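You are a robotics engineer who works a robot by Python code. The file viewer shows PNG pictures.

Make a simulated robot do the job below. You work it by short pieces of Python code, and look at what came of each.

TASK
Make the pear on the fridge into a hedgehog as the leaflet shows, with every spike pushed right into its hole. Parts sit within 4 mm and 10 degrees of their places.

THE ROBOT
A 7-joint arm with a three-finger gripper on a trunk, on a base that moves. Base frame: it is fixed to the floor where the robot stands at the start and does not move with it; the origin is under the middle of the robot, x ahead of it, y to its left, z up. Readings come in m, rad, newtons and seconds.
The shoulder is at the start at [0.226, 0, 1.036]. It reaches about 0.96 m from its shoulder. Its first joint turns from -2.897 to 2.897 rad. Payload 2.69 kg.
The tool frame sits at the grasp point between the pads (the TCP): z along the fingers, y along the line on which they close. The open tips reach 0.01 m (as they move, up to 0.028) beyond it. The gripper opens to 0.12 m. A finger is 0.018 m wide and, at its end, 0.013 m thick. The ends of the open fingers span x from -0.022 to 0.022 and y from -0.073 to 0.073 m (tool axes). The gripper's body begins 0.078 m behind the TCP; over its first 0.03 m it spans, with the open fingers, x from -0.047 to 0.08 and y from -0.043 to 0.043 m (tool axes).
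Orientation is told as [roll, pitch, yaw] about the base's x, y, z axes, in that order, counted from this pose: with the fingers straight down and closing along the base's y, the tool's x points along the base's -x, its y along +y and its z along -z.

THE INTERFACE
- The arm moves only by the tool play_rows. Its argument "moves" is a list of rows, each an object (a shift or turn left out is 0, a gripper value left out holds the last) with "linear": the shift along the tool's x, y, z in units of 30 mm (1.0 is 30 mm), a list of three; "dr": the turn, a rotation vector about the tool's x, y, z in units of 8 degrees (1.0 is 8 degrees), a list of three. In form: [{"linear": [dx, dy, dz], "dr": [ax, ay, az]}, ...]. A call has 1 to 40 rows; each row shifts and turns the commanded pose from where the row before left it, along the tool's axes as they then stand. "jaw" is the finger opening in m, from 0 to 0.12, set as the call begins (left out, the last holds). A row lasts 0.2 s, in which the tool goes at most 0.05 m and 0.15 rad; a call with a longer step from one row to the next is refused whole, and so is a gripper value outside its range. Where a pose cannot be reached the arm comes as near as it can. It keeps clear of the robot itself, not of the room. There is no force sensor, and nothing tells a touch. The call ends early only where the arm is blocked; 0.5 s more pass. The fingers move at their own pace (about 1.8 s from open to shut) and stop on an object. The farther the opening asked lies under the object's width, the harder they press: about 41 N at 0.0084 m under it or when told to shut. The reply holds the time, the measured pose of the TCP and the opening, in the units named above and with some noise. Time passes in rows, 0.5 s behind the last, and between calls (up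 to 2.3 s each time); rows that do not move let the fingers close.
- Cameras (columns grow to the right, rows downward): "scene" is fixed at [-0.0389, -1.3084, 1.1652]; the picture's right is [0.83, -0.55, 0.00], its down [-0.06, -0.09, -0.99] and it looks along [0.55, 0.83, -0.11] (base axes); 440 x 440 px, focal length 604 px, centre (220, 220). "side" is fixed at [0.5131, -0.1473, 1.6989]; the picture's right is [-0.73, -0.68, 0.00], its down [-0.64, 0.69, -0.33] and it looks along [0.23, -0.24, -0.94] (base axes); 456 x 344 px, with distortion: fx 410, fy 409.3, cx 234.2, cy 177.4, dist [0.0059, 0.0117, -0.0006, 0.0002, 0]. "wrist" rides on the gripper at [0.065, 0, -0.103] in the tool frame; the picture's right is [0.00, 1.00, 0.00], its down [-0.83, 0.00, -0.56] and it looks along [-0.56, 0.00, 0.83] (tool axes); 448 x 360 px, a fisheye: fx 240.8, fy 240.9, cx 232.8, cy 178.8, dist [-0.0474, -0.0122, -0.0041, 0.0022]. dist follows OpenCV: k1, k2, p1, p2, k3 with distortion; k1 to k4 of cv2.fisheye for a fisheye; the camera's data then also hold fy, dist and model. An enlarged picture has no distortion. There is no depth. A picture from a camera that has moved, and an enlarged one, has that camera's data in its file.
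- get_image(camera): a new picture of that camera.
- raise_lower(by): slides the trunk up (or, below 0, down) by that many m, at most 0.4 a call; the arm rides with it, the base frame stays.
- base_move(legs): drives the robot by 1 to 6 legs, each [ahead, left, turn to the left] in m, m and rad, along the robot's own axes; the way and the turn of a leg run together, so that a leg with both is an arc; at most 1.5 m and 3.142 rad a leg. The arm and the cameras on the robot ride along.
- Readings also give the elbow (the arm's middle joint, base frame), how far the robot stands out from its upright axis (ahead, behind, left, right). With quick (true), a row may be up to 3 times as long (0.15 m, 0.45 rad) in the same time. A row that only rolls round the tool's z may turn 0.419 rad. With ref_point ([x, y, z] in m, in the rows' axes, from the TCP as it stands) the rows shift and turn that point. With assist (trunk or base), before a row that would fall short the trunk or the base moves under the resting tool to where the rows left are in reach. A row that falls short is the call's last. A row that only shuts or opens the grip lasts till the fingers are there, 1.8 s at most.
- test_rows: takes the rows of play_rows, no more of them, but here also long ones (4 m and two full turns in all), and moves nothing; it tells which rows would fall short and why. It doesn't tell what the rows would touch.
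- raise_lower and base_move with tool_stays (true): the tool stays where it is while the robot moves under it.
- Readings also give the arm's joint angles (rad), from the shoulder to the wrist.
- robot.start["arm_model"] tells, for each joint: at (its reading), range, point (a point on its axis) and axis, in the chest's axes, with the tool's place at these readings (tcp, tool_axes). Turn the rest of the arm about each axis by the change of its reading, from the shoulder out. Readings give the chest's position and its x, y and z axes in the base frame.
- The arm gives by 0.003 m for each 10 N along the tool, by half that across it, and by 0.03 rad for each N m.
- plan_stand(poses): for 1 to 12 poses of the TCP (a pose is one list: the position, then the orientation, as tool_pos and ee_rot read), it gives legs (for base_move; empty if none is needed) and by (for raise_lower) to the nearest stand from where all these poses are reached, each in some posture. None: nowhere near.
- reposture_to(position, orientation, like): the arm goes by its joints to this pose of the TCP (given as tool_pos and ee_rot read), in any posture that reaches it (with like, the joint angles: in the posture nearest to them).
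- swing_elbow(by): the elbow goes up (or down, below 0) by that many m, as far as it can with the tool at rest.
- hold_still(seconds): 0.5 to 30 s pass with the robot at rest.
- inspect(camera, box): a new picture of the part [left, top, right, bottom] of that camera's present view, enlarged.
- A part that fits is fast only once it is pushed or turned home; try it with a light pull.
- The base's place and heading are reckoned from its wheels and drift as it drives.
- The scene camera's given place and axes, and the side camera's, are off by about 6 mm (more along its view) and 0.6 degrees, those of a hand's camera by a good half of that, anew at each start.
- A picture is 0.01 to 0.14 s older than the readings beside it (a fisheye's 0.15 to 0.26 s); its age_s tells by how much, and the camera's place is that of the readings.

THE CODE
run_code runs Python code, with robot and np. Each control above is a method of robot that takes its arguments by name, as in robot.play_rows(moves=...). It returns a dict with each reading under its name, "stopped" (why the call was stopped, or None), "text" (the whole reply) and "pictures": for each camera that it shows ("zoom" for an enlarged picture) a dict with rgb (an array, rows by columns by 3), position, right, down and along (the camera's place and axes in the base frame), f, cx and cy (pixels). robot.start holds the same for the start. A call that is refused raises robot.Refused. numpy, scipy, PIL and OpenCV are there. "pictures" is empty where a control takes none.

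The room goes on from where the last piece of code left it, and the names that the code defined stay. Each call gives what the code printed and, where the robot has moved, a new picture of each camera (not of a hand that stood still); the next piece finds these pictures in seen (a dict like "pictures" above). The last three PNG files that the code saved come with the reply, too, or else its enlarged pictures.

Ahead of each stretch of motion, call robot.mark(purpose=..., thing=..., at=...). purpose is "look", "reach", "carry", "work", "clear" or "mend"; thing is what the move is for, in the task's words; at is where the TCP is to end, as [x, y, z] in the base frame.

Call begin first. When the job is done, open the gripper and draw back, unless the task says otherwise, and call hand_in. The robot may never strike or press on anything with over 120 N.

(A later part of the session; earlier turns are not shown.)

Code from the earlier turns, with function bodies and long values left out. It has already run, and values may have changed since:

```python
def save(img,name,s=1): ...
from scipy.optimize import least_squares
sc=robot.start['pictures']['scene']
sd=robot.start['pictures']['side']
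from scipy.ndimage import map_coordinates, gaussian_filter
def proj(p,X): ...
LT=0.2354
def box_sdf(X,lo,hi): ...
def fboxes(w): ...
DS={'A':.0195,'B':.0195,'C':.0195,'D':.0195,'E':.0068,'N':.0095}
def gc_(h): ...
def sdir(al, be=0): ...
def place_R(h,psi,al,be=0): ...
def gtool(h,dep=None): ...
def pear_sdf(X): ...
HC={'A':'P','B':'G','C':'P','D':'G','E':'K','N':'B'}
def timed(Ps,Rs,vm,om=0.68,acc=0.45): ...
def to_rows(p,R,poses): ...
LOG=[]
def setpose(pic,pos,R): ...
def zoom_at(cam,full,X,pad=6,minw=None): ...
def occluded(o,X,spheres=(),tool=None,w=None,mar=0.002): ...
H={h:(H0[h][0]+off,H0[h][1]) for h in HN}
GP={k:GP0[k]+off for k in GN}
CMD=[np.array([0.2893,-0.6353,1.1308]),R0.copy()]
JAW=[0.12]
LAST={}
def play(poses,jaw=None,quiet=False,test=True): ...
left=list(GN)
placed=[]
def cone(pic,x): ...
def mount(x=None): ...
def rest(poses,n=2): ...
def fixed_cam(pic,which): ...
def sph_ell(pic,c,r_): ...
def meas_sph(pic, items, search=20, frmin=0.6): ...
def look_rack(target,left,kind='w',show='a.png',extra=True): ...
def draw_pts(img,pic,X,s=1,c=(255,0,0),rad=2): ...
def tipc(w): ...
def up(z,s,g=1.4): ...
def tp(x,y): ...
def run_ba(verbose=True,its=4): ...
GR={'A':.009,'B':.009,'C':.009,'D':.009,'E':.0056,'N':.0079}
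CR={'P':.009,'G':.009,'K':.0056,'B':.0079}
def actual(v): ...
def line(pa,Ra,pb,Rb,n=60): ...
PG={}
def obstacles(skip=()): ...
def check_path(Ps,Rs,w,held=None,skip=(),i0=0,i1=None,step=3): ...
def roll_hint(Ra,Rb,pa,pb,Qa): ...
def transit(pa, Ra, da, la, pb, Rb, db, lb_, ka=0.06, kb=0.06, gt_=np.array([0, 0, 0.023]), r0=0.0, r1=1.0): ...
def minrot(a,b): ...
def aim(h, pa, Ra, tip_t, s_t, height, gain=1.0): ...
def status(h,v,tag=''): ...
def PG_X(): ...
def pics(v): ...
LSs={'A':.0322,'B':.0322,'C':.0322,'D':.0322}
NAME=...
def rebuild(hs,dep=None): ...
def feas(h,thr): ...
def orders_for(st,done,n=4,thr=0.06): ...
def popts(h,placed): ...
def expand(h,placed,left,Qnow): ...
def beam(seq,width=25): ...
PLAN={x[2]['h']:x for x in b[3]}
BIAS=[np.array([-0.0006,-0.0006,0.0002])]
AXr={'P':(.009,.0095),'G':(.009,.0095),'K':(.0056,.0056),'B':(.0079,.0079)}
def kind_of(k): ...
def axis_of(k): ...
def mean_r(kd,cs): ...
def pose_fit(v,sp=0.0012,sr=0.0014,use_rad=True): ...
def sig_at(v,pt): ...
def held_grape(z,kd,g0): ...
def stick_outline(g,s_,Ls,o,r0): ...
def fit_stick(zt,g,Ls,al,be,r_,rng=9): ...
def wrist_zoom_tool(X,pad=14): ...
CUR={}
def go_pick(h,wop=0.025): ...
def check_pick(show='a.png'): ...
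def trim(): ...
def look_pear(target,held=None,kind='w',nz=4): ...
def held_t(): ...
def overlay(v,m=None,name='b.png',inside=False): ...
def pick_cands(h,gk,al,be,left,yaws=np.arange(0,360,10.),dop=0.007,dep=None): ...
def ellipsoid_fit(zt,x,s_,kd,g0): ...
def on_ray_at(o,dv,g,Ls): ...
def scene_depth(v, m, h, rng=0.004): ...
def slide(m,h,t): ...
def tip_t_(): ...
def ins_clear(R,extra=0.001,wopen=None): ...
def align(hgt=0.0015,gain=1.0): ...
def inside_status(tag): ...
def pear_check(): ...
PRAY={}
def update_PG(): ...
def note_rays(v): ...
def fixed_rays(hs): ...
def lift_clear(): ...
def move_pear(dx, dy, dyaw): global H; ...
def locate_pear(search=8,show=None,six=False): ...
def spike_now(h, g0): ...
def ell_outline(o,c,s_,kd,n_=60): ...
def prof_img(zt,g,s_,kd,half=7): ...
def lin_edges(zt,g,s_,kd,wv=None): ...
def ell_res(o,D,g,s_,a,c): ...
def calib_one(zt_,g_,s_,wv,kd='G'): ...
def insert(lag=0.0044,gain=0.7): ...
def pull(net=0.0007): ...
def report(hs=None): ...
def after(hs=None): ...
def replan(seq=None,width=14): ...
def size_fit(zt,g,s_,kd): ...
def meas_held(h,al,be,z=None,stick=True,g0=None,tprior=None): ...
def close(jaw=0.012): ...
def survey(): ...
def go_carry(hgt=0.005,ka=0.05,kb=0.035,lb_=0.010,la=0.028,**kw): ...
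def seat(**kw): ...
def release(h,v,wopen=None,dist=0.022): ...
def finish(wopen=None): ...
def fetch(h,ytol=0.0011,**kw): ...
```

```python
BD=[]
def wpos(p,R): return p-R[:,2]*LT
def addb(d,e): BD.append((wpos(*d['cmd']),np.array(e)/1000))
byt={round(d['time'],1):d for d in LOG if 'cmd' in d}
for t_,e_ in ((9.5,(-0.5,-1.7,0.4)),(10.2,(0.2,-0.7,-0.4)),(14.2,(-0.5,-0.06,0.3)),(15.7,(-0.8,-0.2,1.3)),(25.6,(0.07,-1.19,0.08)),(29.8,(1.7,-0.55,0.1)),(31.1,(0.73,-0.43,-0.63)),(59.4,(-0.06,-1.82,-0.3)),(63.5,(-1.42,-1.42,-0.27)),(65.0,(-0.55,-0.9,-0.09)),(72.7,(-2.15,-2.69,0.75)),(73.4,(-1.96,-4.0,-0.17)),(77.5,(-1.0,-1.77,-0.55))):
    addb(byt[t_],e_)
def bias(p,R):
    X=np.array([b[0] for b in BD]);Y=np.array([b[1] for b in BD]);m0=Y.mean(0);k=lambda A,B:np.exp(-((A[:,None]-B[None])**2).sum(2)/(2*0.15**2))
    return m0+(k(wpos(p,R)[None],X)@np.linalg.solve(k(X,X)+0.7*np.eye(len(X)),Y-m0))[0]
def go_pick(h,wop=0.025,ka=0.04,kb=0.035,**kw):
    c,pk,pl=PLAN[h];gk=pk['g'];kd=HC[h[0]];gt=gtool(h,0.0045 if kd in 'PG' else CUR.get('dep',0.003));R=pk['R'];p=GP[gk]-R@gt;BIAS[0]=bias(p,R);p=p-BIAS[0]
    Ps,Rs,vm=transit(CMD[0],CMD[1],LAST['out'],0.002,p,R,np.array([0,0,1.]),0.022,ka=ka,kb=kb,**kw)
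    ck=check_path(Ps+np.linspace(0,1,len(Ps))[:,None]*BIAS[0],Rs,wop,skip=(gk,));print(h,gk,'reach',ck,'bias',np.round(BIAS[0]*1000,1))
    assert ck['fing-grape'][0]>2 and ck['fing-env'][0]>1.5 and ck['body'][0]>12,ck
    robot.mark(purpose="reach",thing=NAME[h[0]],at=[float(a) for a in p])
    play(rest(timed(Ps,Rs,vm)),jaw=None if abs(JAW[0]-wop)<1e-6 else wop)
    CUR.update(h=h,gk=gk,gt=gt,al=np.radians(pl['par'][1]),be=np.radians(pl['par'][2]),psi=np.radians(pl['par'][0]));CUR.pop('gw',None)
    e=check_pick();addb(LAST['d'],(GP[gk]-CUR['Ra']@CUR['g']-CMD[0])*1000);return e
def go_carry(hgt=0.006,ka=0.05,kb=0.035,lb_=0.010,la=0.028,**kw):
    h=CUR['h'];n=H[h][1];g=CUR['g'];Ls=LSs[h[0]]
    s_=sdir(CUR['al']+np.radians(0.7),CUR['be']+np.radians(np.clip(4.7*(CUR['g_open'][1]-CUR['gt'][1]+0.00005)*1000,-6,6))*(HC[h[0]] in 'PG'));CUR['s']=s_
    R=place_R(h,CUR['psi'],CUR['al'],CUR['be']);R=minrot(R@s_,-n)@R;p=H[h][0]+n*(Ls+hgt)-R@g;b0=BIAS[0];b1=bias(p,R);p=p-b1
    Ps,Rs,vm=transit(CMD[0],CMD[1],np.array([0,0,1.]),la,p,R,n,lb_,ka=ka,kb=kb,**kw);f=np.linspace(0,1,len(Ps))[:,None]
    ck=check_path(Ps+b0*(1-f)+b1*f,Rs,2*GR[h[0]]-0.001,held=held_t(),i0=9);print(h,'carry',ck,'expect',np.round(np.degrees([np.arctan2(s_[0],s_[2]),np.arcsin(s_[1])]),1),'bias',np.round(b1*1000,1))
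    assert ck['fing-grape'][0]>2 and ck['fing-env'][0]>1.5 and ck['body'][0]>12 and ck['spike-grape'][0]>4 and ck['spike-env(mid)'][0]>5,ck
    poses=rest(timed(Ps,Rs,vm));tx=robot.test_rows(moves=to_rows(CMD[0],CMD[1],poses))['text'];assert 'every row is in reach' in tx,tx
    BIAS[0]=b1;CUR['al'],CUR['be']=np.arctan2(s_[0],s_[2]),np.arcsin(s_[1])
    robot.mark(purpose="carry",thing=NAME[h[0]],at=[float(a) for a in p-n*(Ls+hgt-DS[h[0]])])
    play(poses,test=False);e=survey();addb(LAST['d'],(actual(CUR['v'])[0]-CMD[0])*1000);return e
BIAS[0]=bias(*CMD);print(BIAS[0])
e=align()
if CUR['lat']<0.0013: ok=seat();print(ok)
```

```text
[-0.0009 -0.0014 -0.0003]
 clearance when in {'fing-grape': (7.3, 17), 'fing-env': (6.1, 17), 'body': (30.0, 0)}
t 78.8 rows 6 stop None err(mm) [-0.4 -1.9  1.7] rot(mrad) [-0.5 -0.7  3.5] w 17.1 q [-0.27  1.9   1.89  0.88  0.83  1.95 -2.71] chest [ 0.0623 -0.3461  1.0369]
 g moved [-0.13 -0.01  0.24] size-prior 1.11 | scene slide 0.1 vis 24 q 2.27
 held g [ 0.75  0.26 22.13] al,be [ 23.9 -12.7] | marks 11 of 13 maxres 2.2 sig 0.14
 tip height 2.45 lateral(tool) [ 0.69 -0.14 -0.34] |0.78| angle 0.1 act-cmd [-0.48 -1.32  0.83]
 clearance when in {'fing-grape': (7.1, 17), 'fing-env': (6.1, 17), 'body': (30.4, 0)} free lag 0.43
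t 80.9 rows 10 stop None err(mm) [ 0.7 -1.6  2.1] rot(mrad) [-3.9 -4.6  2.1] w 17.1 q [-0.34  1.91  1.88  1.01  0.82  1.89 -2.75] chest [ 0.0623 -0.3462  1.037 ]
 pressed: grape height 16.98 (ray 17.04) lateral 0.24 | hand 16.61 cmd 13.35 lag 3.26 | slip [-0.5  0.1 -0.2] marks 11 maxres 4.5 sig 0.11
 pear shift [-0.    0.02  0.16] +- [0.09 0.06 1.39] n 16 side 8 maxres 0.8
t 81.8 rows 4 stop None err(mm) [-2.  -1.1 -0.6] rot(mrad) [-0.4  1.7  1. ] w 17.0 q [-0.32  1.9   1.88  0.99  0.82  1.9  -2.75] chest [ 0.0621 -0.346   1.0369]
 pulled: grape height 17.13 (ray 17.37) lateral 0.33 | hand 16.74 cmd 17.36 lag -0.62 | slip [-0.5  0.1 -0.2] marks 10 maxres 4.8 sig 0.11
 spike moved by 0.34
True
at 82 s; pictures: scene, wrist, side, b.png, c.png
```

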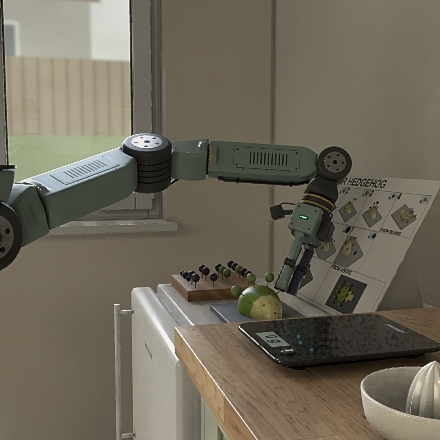

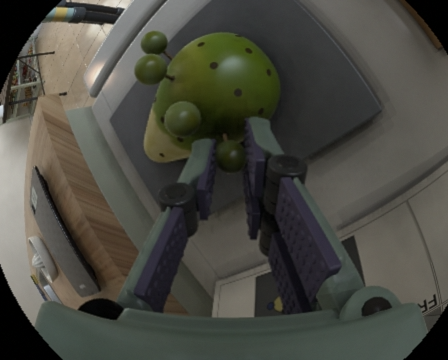

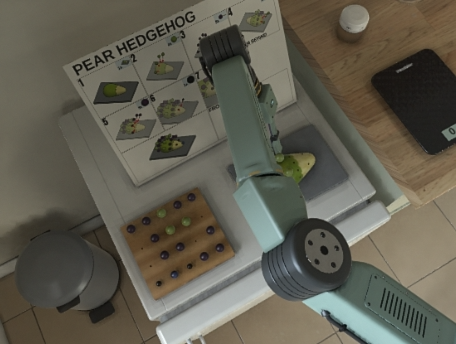

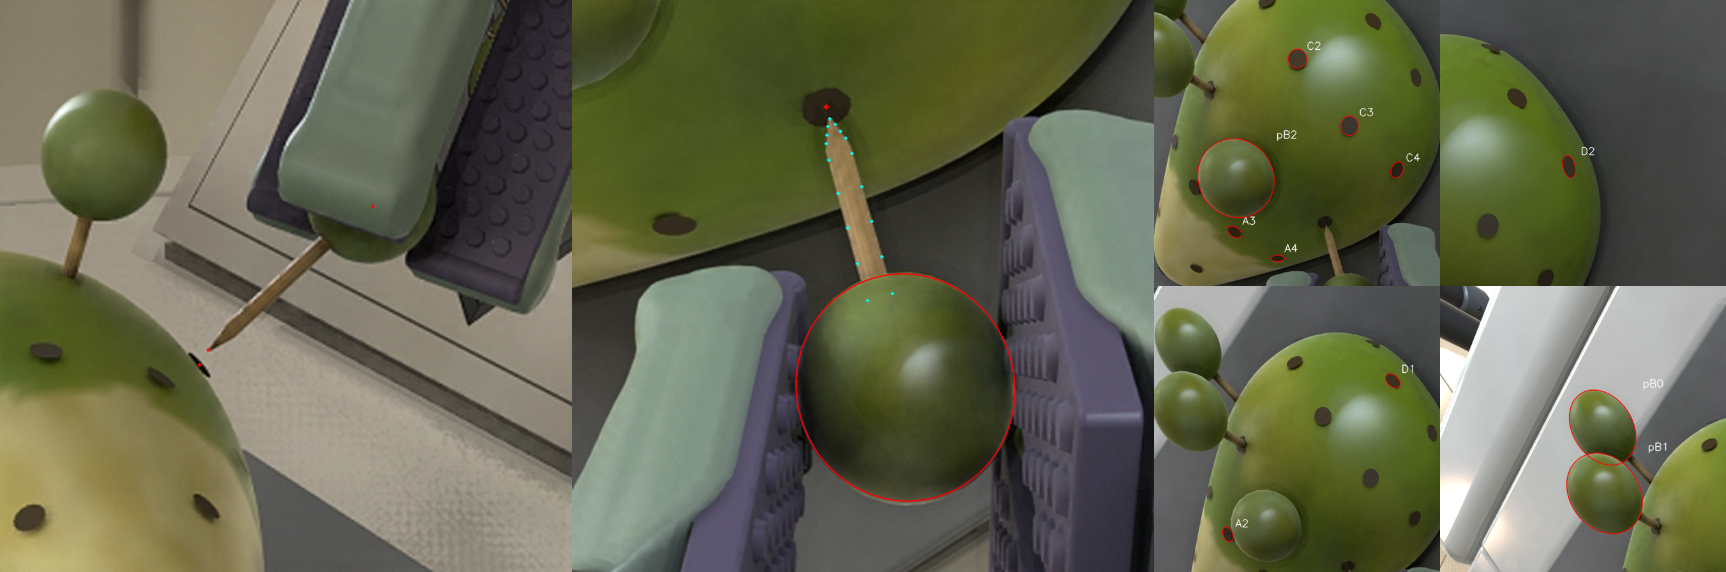

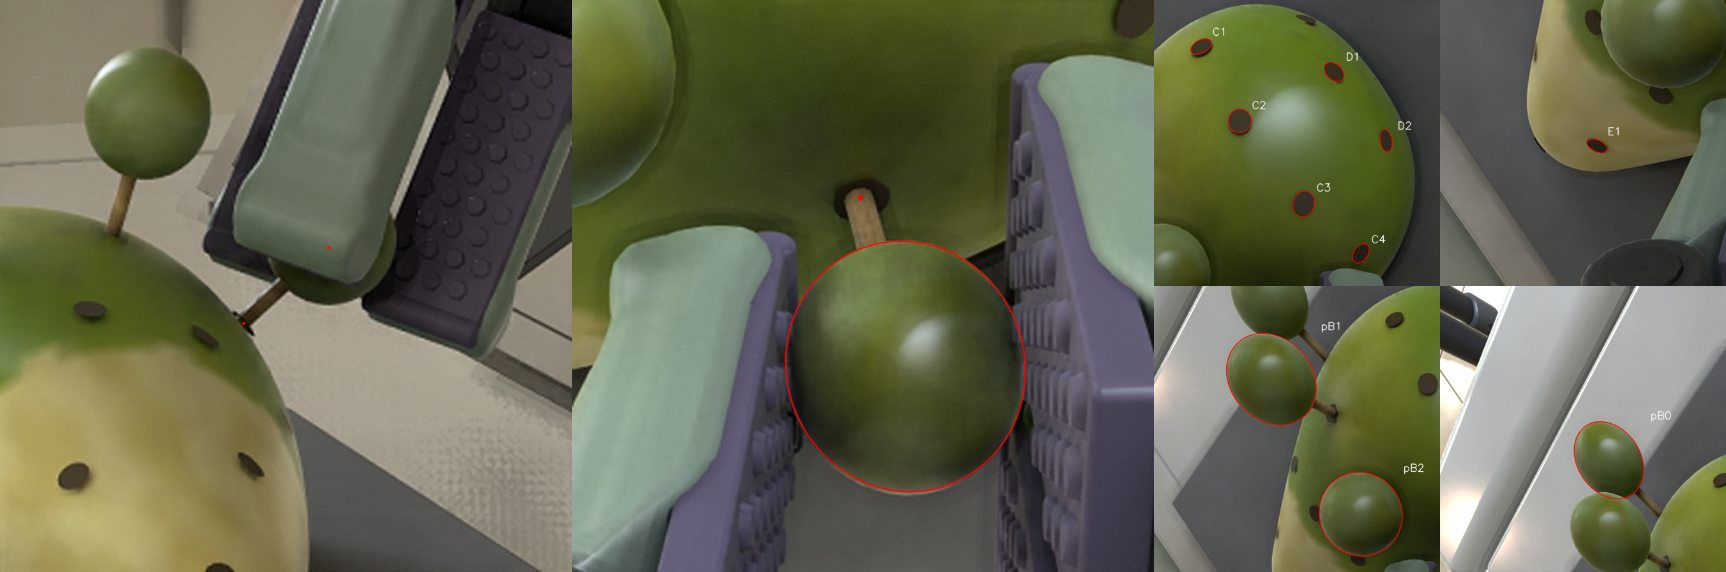

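```python
finish();e=fetch('C4')
```

```text
release open 25.0 f 0.00 {'fing-grape': (6.8, 8), 'fing-env': (7.5, 0), 'body': (36.9, 0)} own 3.1
t 83.5 rows 5 stop None err(mm) [-0.3 -0.5  2.6] rot(mrad) [-0.4  1.7  1. ] w 24.4 q [-0.28  1.91  1.88  0.88  0.82  1.96 -2.71] chest [ 0.0622 -0.346   1.0369]
C4 g34 reach {'fing-grape': (9.7, 0), 'fing-env': (6.5, 257), 'body': (37.3, 0)} bias [-1.4 -2.6  0.1]
t 86.6 rows 15 stop None err(mm) [-0.  -0.3  1.9] rot(mrad) [-0.8  4.  -5.4] w 24.4 q [-1.06  1.66  1.54  0.96  0.83  1.43 -1.59] chest [ 0.0634 -0.3465  1.0372]
 grape in tool [ 0.78 -0.58 23.96] +-0.11 n 7 maxres 8.0 act-cmd [-0.61 -2.27  1.31]
 pear shift [-0.    0.    0.03] +- [0.04 0.04 0.64] n 26 side 17 maxres 1.6
  B3 height 17.80 sag 0.43 side 0.29 rays 3
t 87.4 rows 1 stop None err(mm) [ 0.1 -0.2  2. ] rot(mrad) [ 0.2  3.3 -5.8] w 17.1 q [-1.06  1.66  1.54  0.96  0.83  1.43 -1.59] chest [ 0.0635 -0.3465  1.0371]
 closed: g by plane [ 1.67  0.19 23.38] size-plane 2.15
C4 carry {'fing-grape': (11.7, 9), 'fing-env': (14.5, 9), 'body': (20.1, 225), 'spike-grape': (8.9, 66), 'spike-env(mid)': (25.3, 210)} expect [ 40.7 -14.7] bias [-0.5 -1.6 -0.1]
t 90.8 rows 15 stop None err(mm) [-1.3 -1.6 -0.3] rot(mrad) [-3.4 -3.6 -3.9] w 17.1 q [-0.59  1.68  1.7   0.9   0.52  1.78 -2.67] chest [ 0.0634 -0.3464  1.0371]
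 g moved [-0.24 -0.01  0.47] size-prior 2.10 | scene slide 2.4 vis 6 q 1.30
 held g [ 1.43  0.18 23.85] al,be [ 40.4 -13. ] | marks 11 of 11 maxres 1.2 sig 0.17
 tip height 6.24 lateral(tool) [ 0.41  0.65 -0.12] |0.78| angle 1.9 act-cmd [-0.57 -0.75  0.72]
at 91 s; pictures: scene, wrist, side, a.png, b.png
```

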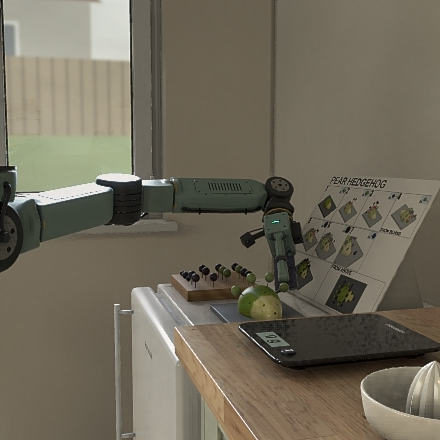

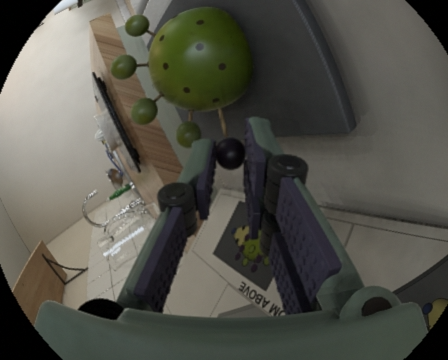

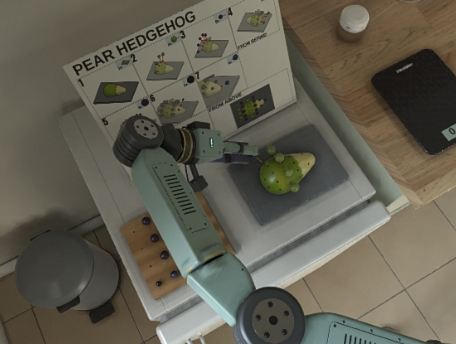

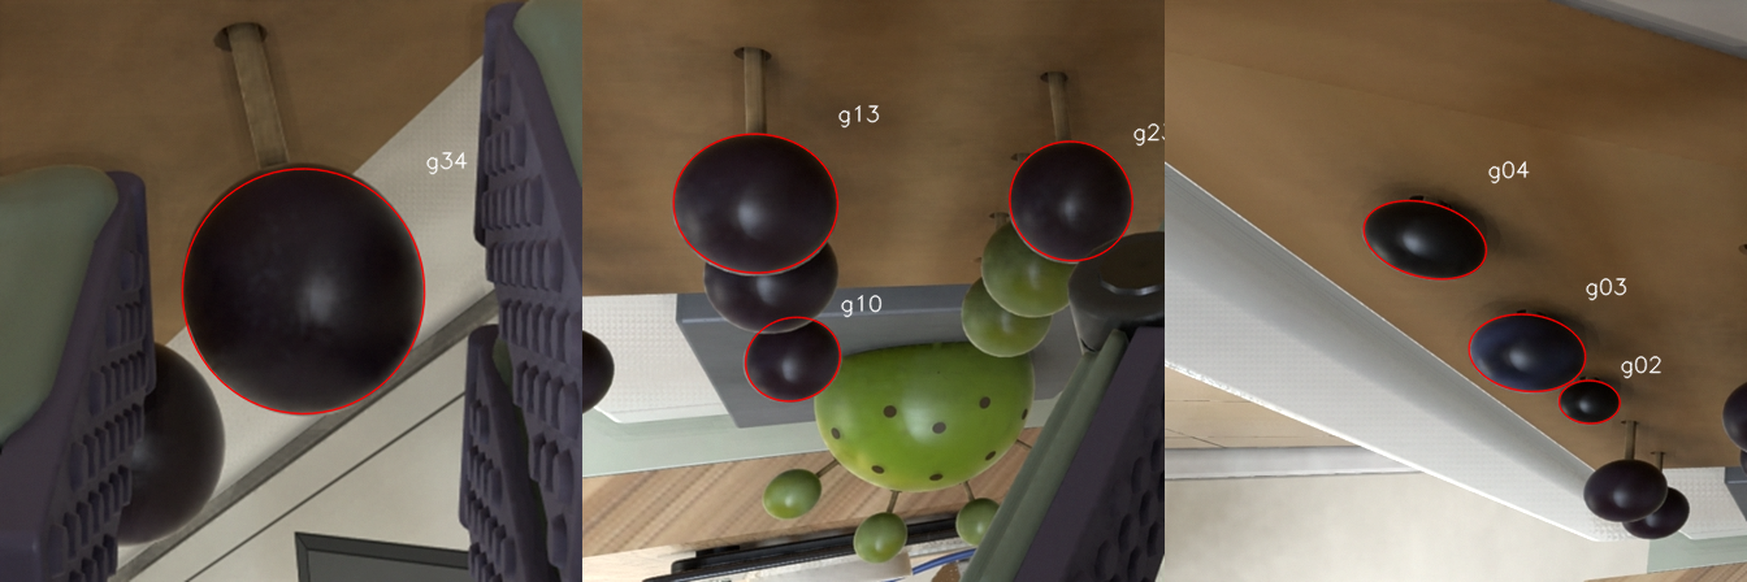

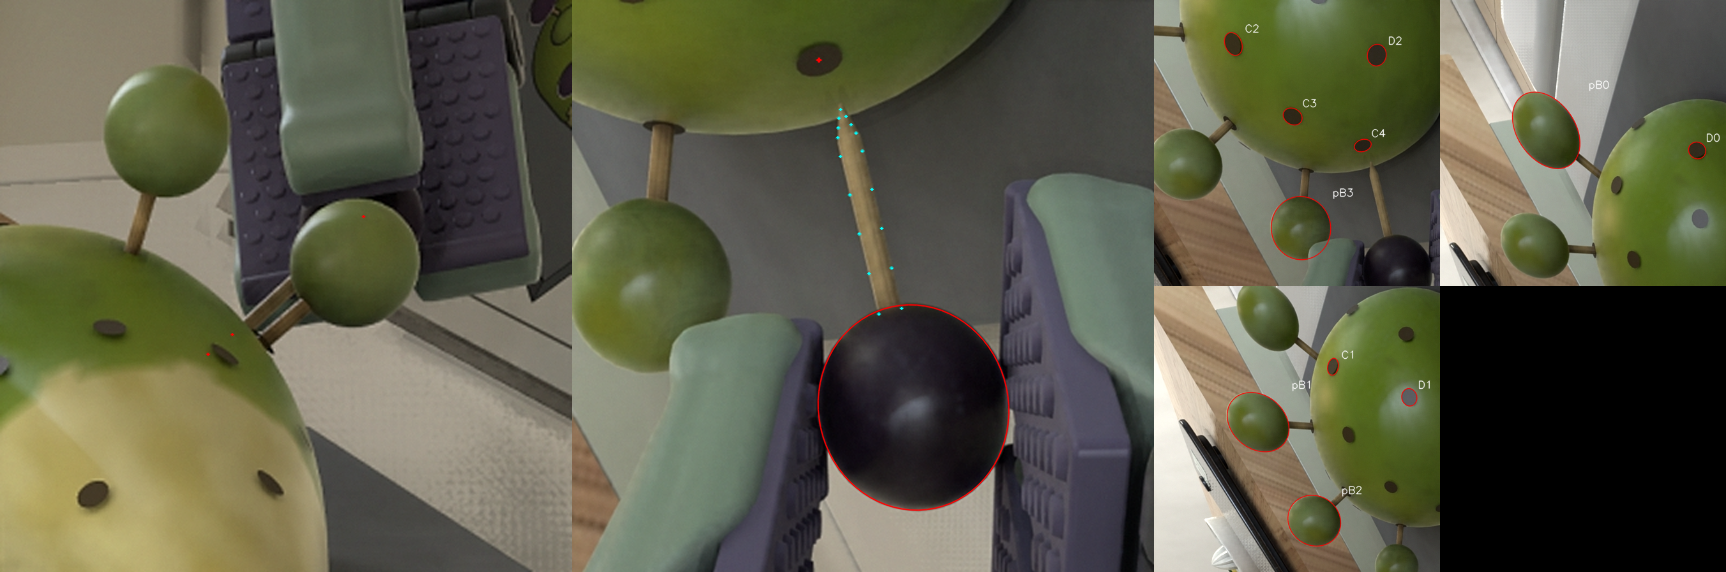

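```python
import inspect as _insp
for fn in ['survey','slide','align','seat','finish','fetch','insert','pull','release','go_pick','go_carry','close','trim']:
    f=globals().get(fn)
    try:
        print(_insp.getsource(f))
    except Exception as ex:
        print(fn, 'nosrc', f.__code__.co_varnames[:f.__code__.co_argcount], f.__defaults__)
print({k:(v if not isinstance(v,dict) else list(v.keys())) for k,v in CUR.items()})
```

```text
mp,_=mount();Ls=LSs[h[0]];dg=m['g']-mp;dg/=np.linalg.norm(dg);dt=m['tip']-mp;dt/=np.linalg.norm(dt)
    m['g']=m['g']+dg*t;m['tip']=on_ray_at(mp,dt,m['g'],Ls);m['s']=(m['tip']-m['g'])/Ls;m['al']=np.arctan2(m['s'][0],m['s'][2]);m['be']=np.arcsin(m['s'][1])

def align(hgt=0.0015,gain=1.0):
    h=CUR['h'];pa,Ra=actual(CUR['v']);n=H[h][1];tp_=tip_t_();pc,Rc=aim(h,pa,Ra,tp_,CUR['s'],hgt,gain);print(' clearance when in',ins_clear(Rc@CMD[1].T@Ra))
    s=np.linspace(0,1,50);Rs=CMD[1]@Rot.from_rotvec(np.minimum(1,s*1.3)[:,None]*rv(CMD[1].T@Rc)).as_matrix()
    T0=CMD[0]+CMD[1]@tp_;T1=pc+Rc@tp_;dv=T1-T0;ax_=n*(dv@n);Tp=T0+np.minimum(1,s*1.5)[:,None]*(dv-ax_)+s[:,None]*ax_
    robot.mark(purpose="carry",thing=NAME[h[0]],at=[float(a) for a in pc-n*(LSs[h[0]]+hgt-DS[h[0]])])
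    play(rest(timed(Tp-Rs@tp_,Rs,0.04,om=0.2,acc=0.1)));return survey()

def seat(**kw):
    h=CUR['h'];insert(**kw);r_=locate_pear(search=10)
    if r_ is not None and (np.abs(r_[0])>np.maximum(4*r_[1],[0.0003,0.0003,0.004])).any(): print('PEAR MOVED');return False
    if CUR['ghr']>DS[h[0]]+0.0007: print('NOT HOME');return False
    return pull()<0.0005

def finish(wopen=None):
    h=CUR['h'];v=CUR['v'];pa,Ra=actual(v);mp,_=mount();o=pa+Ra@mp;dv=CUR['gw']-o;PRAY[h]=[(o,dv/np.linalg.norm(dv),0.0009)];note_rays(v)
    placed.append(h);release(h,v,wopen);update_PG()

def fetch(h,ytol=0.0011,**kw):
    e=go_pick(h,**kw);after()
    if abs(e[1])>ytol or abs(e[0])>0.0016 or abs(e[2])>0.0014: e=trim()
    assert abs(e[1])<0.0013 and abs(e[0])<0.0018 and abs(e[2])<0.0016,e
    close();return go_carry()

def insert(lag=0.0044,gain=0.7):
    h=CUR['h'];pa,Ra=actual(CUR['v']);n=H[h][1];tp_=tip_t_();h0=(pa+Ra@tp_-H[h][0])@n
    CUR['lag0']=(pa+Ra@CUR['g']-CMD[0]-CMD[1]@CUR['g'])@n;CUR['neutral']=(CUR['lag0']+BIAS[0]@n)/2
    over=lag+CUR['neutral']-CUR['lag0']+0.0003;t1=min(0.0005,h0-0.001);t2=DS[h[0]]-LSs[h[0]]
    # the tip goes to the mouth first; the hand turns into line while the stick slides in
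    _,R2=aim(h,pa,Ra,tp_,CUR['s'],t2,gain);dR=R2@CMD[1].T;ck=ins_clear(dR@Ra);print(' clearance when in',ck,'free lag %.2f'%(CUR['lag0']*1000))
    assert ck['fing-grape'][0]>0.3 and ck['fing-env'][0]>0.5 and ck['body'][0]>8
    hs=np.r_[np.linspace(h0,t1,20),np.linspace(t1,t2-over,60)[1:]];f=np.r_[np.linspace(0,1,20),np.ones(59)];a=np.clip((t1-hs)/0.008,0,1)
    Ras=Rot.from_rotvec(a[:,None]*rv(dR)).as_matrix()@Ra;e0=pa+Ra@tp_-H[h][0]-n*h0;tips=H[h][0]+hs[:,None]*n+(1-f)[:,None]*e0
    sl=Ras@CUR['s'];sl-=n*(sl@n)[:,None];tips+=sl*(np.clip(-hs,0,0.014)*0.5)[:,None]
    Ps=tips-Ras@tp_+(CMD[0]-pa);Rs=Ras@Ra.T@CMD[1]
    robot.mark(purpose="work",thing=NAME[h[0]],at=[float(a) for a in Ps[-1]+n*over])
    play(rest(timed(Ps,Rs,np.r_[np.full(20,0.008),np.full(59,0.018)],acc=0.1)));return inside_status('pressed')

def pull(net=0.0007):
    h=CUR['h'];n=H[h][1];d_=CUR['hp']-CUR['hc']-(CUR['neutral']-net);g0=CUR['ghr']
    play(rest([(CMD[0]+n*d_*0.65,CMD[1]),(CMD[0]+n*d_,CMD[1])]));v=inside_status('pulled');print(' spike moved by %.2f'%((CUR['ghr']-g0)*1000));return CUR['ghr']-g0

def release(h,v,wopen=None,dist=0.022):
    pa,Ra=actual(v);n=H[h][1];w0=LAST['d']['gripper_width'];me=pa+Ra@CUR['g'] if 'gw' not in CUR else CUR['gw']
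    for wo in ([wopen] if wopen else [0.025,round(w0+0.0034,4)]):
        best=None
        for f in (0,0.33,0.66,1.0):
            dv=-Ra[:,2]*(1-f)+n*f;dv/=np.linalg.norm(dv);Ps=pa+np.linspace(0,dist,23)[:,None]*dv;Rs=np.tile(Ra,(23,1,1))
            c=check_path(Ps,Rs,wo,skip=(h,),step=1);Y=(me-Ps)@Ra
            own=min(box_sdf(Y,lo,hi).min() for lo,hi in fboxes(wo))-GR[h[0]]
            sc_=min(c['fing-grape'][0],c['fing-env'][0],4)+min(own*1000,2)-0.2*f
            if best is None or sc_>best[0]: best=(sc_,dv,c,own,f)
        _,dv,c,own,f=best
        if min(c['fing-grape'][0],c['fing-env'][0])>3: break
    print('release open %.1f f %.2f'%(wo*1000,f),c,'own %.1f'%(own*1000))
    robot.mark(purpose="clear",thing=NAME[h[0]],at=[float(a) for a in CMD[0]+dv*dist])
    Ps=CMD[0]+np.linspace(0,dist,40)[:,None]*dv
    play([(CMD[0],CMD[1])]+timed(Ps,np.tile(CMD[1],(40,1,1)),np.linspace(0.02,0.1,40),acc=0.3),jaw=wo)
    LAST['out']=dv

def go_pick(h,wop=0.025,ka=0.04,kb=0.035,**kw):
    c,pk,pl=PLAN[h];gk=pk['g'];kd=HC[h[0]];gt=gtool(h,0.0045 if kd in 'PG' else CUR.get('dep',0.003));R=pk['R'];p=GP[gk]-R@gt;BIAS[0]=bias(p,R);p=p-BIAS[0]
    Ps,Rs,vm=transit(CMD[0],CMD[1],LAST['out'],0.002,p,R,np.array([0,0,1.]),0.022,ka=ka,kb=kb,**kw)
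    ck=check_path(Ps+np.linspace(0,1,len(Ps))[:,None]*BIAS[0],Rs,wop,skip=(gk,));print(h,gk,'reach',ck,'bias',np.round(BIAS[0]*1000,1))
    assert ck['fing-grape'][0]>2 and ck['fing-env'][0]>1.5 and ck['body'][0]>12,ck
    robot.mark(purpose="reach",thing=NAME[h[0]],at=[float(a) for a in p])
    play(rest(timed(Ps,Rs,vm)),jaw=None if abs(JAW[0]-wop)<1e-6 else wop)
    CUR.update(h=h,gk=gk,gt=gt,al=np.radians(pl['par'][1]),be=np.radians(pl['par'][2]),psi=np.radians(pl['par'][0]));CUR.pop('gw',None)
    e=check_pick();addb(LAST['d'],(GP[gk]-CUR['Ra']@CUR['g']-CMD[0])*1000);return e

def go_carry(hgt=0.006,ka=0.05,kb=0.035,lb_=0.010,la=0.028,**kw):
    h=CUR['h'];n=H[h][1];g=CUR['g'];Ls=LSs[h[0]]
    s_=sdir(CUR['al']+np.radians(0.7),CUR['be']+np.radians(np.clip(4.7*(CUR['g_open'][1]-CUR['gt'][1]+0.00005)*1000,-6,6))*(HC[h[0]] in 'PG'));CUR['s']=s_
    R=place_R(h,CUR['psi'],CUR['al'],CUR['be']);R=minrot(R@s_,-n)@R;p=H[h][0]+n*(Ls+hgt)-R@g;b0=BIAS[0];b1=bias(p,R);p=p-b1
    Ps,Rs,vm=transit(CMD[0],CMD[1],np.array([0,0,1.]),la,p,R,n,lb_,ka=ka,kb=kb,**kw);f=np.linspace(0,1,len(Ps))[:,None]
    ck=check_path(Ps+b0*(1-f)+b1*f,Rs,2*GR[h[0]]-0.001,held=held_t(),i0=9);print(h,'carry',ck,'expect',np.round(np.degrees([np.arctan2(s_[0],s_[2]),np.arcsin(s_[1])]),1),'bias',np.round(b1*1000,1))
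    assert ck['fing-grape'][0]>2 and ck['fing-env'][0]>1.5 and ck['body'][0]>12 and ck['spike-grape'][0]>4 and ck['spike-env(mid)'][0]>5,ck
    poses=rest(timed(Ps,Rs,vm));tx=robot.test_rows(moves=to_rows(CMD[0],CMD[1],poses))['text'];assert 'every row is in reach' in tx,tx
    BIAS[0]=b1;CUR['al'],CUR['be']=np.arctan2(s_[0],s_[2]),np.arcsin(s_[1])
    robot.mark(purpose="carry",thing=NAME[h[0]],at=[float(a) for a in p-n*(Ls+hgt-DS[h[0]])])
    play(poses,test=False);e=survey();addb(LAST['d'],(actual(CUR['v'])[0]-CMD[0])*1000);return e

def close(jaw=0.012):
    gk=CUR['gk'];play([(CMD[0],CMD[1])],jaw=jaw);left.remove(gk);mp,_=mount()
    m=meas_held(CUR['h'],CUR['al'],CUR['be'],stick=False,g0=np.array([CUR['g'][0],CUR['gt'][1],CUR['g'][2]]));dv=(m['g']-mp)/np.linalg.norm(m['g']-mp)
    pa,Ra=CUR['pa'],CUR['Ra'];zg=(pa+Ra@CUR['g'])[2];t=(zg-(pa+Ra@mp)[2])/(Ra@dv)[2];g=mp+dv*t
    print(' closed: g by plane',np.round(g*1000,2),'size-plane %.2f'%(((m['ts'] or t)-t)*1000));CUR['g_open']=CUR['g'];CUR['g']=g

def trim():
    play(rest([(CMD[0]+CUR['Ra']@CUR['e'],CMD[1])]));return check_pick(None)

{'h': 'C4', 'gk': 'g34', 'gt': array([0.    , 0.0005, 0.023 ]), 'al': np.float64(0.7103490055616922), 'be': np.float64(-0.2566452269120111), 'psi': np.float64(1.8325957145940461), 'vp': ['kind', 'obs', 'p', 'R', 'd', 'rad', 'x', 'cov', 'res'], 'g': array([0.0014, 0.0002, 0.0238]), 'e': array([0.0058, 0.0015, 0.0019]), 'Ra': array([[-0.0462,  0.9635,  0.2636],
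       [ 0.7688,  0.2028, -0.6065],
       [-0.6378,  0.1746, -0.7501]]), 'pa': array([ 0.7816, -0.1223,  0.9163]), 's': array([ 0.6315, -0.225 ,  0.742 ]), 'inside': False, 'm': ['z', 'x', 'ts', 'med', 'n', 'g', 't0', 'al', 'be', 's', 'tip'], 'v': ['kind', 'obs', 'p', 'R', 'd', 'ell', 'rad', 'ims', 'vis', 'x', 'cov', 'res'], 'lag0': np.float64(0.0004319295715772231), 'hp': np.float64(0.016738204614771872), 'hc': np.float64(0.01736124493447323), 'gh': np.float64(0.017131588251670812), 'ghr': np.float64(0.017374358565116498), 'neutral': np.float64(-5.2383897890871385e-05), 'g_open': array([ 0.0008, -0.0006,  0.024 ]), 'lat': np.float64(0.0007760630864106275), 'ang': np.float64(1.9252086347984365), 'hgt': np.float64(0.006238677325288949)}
at 91 s; pictures: none, as the robot has not moved
```

```python
import types
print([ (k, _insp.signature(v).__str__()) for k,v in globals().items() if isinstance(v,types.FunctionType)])
```

```text
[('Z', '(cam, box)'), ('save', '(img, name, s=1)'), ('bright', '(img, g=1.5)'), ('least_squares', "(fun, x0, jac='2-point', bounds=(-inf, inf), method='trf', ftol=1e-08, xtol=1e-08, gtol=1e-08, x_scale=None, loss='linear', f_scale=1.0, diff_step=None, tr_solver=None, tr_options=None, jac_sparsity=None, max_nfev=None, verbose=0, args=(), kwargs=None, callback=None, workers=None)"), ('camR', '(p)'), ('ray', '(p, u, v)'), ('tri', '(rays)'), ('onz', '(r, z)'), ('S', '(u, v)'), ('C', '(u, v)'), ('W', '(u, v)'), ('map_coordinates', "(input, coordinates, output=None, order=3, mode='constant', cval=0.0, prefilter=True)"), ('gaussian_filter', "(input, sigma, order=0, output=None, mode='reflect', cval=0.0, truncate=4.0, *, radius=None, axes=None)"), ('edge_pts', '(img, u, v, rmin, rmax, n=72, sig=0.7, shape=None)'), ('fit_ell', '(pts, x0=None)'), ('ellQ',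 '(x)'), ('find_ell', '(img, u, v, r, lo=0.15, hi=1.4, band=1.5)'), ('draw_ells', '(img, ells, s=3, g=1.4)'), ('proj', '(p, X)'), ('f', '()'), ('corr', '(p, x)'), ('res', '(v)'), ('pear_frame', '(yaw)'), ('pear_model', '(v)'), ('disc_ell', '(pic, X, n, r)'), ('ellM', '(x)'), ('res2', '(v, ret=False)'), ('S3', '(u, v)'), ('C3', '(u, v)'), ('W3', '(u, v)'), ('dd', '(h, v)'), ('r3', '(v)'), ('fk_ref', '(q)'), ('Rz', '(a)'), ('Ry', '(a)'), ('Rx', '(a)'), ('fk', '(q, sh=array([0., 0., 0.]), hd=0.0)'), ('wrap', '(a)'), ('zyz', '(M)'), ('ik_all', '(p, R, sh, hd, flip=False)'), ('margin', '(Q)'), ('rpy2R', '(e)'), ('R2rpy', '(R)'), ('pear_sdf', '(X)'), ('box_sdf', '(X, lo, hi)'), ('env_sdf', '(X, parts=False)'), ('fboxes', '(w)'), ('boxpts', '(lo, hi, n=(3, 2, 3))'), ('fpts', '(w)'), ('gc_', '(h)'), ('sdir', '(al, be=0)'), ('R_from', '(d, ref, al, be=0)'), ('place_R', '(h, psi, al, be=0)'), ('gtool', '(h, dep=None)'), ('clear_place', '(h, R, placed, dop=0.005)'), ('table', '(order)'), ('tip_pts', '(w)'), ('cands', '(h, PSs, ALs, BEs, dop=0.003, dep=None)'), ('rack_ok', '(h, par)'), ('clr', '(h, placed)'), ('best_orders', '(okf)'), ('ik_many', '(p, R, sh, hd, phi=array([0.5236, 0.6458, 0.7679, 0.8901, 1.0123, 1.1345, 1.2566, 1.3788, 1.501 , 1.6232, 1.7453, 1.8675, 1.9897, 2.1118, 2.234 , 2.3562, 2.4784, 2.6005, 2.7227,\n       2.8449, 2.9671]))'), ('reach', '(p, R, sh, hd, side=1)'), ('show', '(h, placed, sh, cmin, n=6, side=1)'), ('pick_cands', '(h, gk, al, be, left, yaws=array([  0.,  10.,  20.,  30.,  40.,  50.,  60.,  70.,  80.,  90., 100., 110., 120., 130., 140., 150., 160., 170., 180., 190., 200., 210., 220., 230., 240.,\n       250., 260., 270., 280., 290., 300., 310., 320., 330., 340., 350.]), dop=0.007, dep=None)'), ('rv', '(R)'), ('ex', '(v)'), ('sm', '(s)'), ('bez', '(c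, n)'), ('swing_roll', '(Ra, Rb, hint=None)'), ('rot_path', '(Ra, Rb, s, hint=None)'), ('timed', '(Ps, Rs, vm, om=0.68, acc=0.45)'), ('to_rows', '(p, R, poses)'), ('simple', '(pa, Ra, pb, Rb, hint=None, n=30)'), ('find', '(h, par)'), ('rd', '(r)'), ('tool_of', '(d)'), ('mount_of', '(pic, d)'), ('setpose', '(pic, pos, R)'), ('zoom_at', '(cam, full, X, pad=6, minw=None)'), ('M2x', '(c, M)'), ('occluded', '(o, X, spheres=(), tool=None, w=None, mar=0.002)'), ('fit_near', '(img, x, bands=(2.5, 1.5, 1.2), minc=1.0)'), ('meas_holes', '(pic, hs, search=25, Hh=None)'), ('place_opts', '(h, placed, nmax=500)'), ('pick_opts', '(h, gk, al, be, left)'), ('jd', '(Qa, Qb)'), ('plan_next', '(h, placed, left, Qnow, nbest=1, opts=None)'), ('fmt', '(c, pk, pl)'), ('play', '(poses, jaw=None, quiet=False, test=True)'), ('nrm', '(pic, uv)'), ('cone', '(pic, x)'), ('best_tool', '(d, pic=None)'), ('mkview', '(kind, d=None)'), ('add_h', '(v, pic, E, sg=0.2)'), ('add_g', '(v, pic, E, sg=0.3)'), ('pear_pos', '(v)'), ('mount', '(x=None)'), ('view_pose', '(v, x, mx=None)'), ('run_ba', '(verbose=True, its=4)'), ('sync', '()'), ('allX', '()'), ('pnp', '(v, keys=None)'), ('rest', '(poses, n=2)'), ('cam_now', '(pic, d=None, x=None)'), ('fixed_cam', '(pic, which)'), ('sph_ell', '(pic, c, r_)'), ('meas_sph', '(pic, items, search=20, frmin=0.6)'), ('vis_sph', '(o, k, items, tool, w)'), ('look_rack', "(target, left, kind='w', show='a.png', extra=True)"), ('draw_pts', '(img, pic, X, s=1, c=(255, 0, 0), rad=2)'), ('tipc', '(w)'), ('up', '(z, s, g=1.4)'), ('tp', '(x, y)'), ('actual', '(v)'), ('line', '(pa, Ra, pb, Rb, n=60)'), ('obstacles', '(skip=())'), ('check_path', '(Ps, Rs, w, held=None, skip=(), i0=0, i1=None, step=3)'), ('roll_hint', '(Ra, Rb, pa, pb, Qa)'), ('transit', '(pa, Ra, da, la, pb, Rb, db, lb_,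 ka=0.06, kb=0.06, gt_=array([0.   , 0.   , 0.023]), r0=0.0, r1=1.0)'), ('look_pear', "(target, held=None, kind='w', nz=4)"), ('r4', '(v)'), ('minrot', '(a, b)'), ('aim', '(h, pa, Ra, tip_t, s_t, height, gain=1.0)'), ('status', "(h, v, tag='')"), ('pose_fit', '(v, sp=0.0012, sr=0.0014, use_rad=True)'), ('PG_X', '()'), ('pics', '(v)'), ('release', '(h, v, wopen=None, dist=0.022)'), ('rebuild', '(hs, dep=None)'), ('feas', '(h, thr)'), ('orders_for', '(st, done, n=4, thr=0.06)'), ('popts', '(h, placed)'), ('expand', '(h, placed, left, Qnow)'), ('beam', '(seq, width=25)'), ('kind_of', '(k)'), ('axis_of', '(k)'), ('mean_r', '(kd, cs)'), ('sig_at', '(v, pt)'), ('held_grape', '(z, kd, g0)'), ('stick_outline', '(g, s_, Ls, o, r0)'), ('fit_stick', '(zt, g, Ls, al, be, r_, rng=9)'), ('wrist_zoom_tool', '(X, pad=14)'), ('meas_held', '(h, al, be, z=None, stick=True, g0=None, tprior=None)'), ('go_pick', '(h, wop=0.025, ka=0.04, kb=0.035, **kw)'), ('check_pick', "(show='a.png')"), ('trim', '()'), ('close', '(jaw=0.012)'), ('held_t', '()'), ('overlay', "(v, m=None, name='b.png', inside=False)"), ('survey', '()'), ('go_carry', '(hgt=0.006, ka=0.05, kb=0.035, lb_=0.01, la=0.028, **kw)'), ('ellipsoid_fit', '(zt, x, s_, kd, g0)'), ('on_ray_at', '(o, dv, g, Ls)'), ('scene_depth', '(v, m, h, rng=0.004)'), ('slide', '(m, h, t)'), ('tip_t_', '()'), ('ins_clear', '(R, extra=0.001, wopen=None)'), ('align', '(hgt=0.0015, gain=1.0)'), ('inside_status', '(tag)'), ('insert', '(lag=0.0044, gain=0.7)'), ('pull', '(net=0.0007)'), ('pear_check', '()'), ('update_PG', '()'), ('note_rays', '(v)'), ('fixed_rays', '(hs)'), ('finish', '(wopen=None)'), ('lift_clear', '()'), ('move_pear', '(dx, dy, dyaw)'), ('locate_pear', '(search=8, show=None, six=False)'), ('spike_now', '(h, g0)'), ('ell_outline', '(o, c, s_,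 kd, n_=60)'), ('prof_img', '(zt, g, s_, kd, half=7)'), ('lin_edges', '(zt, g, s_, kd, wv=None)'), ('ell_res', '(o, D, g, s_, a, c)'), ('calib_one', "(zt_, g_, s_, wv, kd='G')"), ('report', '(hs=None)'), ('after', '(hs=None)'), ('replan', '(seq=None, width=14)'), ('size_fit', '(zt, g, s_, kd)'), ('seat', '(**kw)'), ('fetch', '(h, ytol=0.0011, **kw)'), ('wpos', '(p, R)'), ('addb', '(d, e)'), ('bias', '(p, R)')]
at 91 s; pictures: none, as the robot has not moved
```

```python
import copy
def ov2(ts=(0,0.002),name='a.png'):
    h=CUR['h'];v=CUR['v'];pa,Ra=actual(v);Ls=LSs[h[0]];m0=CUR['m']
    X=np.array([pa+Ra@m0['g'],pa+Ra@m0['tip'],H[h][0]]);rows=[]
    for cam,full in (('scene',sc),('side',sd if 'sd' in globals() else None)):
        if full is None: continue
        z=zoom_at(cam,fixed_cam(full,cam),X,minw=36);zc=fixed_cam(z,cam);ims=[]
        for t in ts:
            m=dict(m0);slide(m,h,t);im=up(z,1.2)
            g=pa+Ra@m['g'];s=Ra@m['s']
            A,B,_=stick_outline(g,s,Ls,zc['position'],GR[h[0]]+0.001)
            draw_pts(im,zc,np.vstack([A[::4],B[::4],[g+s*Ls]]),1.2,c=(0,255,255),rad=1)
            draw_pts(im,zc,ell_outline(zc['position'],g,s,HC[h[0]],30),1.2,c=(255,255,0),rad=1)
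            draw_pts(im,zc,X[2:],1.2,rad=1);ims.append(im)
        rows.append(np.hstack(ims+[up(z,1.2)]))
    w=min(r.shape[1] for r in rows);save(np.vstack([r[:,:w] for r in rows]),name)
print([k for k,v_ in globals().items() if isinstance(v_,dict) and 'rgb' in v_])
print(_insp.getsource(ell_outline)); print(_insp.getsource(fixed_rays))
```

```text
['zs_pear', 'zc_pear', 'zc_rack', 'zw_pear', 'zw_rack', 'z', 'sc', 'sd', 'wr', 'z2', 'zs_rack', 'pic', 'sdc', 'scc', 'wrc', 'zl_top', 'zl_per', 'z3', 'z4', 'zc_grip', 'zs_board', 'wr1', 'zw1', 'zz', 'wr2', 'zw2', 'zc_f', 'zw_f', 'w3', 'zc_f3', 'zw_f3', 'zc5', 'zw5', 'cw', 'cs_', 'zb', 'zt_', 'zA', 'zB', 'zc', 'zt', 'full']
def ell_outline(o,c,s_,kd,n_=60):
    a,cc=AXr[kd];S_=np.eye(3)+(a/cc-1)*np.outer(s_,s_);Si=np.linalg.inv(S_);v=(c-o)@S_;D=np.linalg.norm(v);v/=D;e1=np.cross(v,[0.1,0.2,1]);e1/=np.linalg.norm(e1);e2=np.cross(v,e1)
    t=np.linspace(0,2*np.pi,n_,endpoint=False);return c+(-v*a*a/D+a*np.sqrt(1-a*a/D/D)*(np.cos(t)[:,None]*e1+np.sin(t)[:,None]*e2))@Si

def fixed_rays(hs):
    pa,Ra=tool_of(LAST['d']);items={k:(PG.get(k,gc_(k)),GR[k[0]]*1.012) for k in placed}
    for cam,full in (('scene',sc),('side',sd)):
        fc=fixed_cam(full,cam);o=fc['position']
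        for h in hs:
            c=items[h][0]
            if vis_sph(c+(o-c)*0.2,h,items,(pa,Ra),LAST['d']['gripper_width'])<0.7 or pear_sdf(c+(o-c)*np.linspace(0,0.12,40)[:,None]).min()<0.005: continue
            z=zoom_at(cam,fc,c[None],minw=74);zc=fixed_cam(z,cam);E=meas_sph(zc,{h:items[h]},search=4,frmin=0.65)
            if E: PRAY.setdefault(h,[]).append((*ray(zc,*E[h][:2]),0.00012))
at 91 s; pictures: none, as the robot has not moved
```

```python
ov2()
```

```text
at 91 s; pictures: a.png
```

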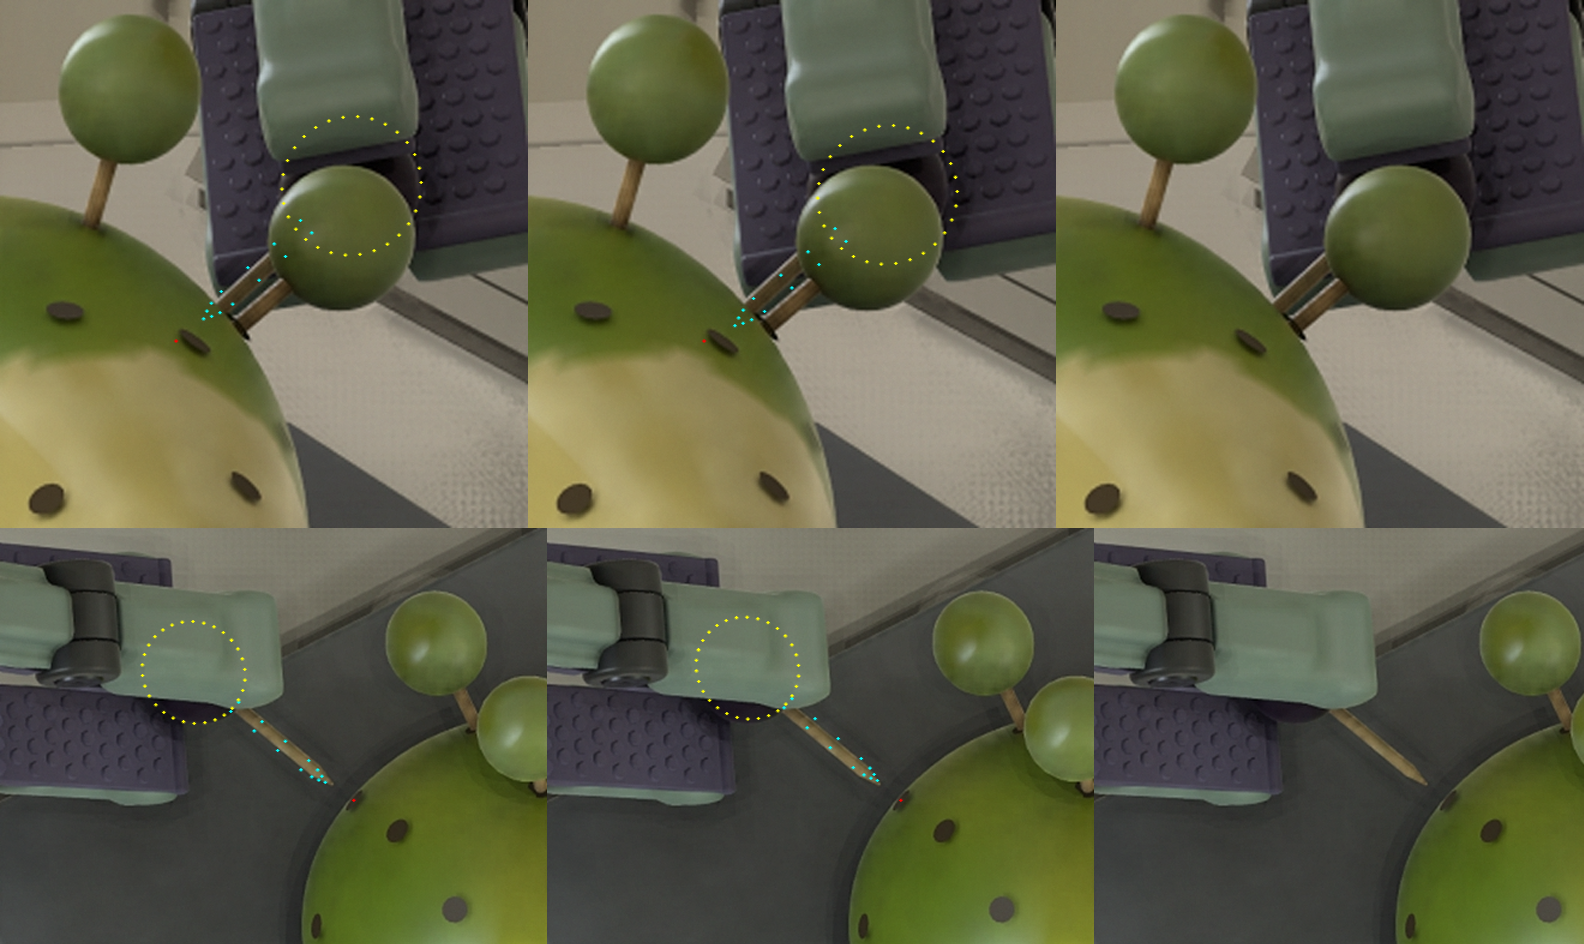

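```python
def cam_depth(cam,v,m,h,rng=0.004):
    pa,Ra=actual(v);mp,_=mount();Ls=LSs[h[0]];dg=m['g']-mp;dg/=np.linalg.norm(dg);dt=m['tip']-mp;dt/=np.linalg.norm(dt)
    fc=fixed_cam(sc if cam=='scene' else sd,cam);o=fc['position']
    sph=[(PG.get(k,gc_(k)),GR[k[0]]) for k in placed]+[(pa+Ra@m['g'],GR[h[0]])]
    _,_,C0=stick_outline(pa+Ra@m['g'],Ra@m['s'],Ls,o,GR[h[0]]+0.001)
    vis=np.array([not occluded(o+(c-o)*(0.85 if cam=='scene' else 0.6),c,sph,(pa,Ra),LAST['d']['gripper_width'],mar=0.001) and pear_sdf(c+(o-c)/np.linalg.norm(o-c)*np.arange(0,0.14,0.002)[:,None]).min()>0.001 for c in C0])
    if vis.sum()<6: return None,vis.sum(),0,0
    z=zoom_at(cam,fc,pa+np.array([m['g'],m['tip']])@Ra.T,minw=60);zc=fixed_cam(z,cam)
    im=gaussian_filter(z['rgb'].astype(float),(0.8,0.8,0));gy,gx=np.gradient(im,axis=(0,1))
    ts=np.arange(-rng,rng,0.0001);S_=[]
    for t in ts:
        g=m['g']+dg*t;tip=on_ray_at(mp,dt,g,Ls);A,B,_=stick_outline(pa+Ra@g,Ra@(tip-g)/Ls,Ls,o,GR[h[0]]+0.001);tot=0
        for E_ in (A,B):
            u=proj(zc,E_);tg=np.gradient(u,axis=0);nn=np.c_[tg[:,1],-tg[:,0]];nn/=np.linalg.norm(nn,axis=1)[:,None]
            e=np.sqrt(sum((map_coordinates(gx[...,c],[u[:,1]-.5,u[:,0]-.5],order=1)*nn[:,0]+map_coordinates(gy[...,c],[u[:,1]-.5,u[:,0]-.5],order=1)*nn[:,1])**2 for c in range(3)))
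            tot+=np.sqrt(e)[vis].sum()
        S_.append(tot)
    S_=gaussian_filter(np.array(S_),1.5);j=S_.argmax()
    # how far the stick shifts sideways in this picture for each mm of depth
    w=np.cross(Ra@m['s'],C0.mean(0)-o);w/=np.linalg.norm(w);sens=abs(w@(Ra@dt))
    return ts[j],vis.sum(),S_[j]/np.median(S_),sens
for cam in ('scene','side'): print(cam,cam_depth(cam,CUR['v'],CUR['m'],'C4'))
def apply_slide(t):
    h=CUR['h'];m=CUR['m'];slide(m,h,t);pa,Ra=actual(CUR['v']);n=H[h][1];e=pa+Ra@m['tip']-H[h][0]
    CUR.update(e=e,g=m['g'],s=m['s'],lat=np.linalg.norm(e-n*(e@n)),ang=np.degrees(np.arccos(-(Ra@m['s'])@n)),hgt=e@n)
    print(' held g',np.round(m['g']*1000,2),'al,be',np.round(np.degrees([m['al'],m['be']]),1),' tip height %.2f lateral(tool) %s |%.2f| angle %.1f'%(e@n*1000,np.round((e-n*(e@n))@Ra*1000,2),CUR['lat']*1000,CUR['ang']))
```

```text
scene (np.float64(0.002399999999999989), np.int64(6), np.float64(1.3016149932567094), np.float64(0.7107896294953957))
side (np.float64(0.0007999999999999917), np.int64(22), np.float64(1.666571625955581), np.float64(0.6324124790967368))
at 91 s; pictures: 561_zoom.png, 562_zoom.png
```

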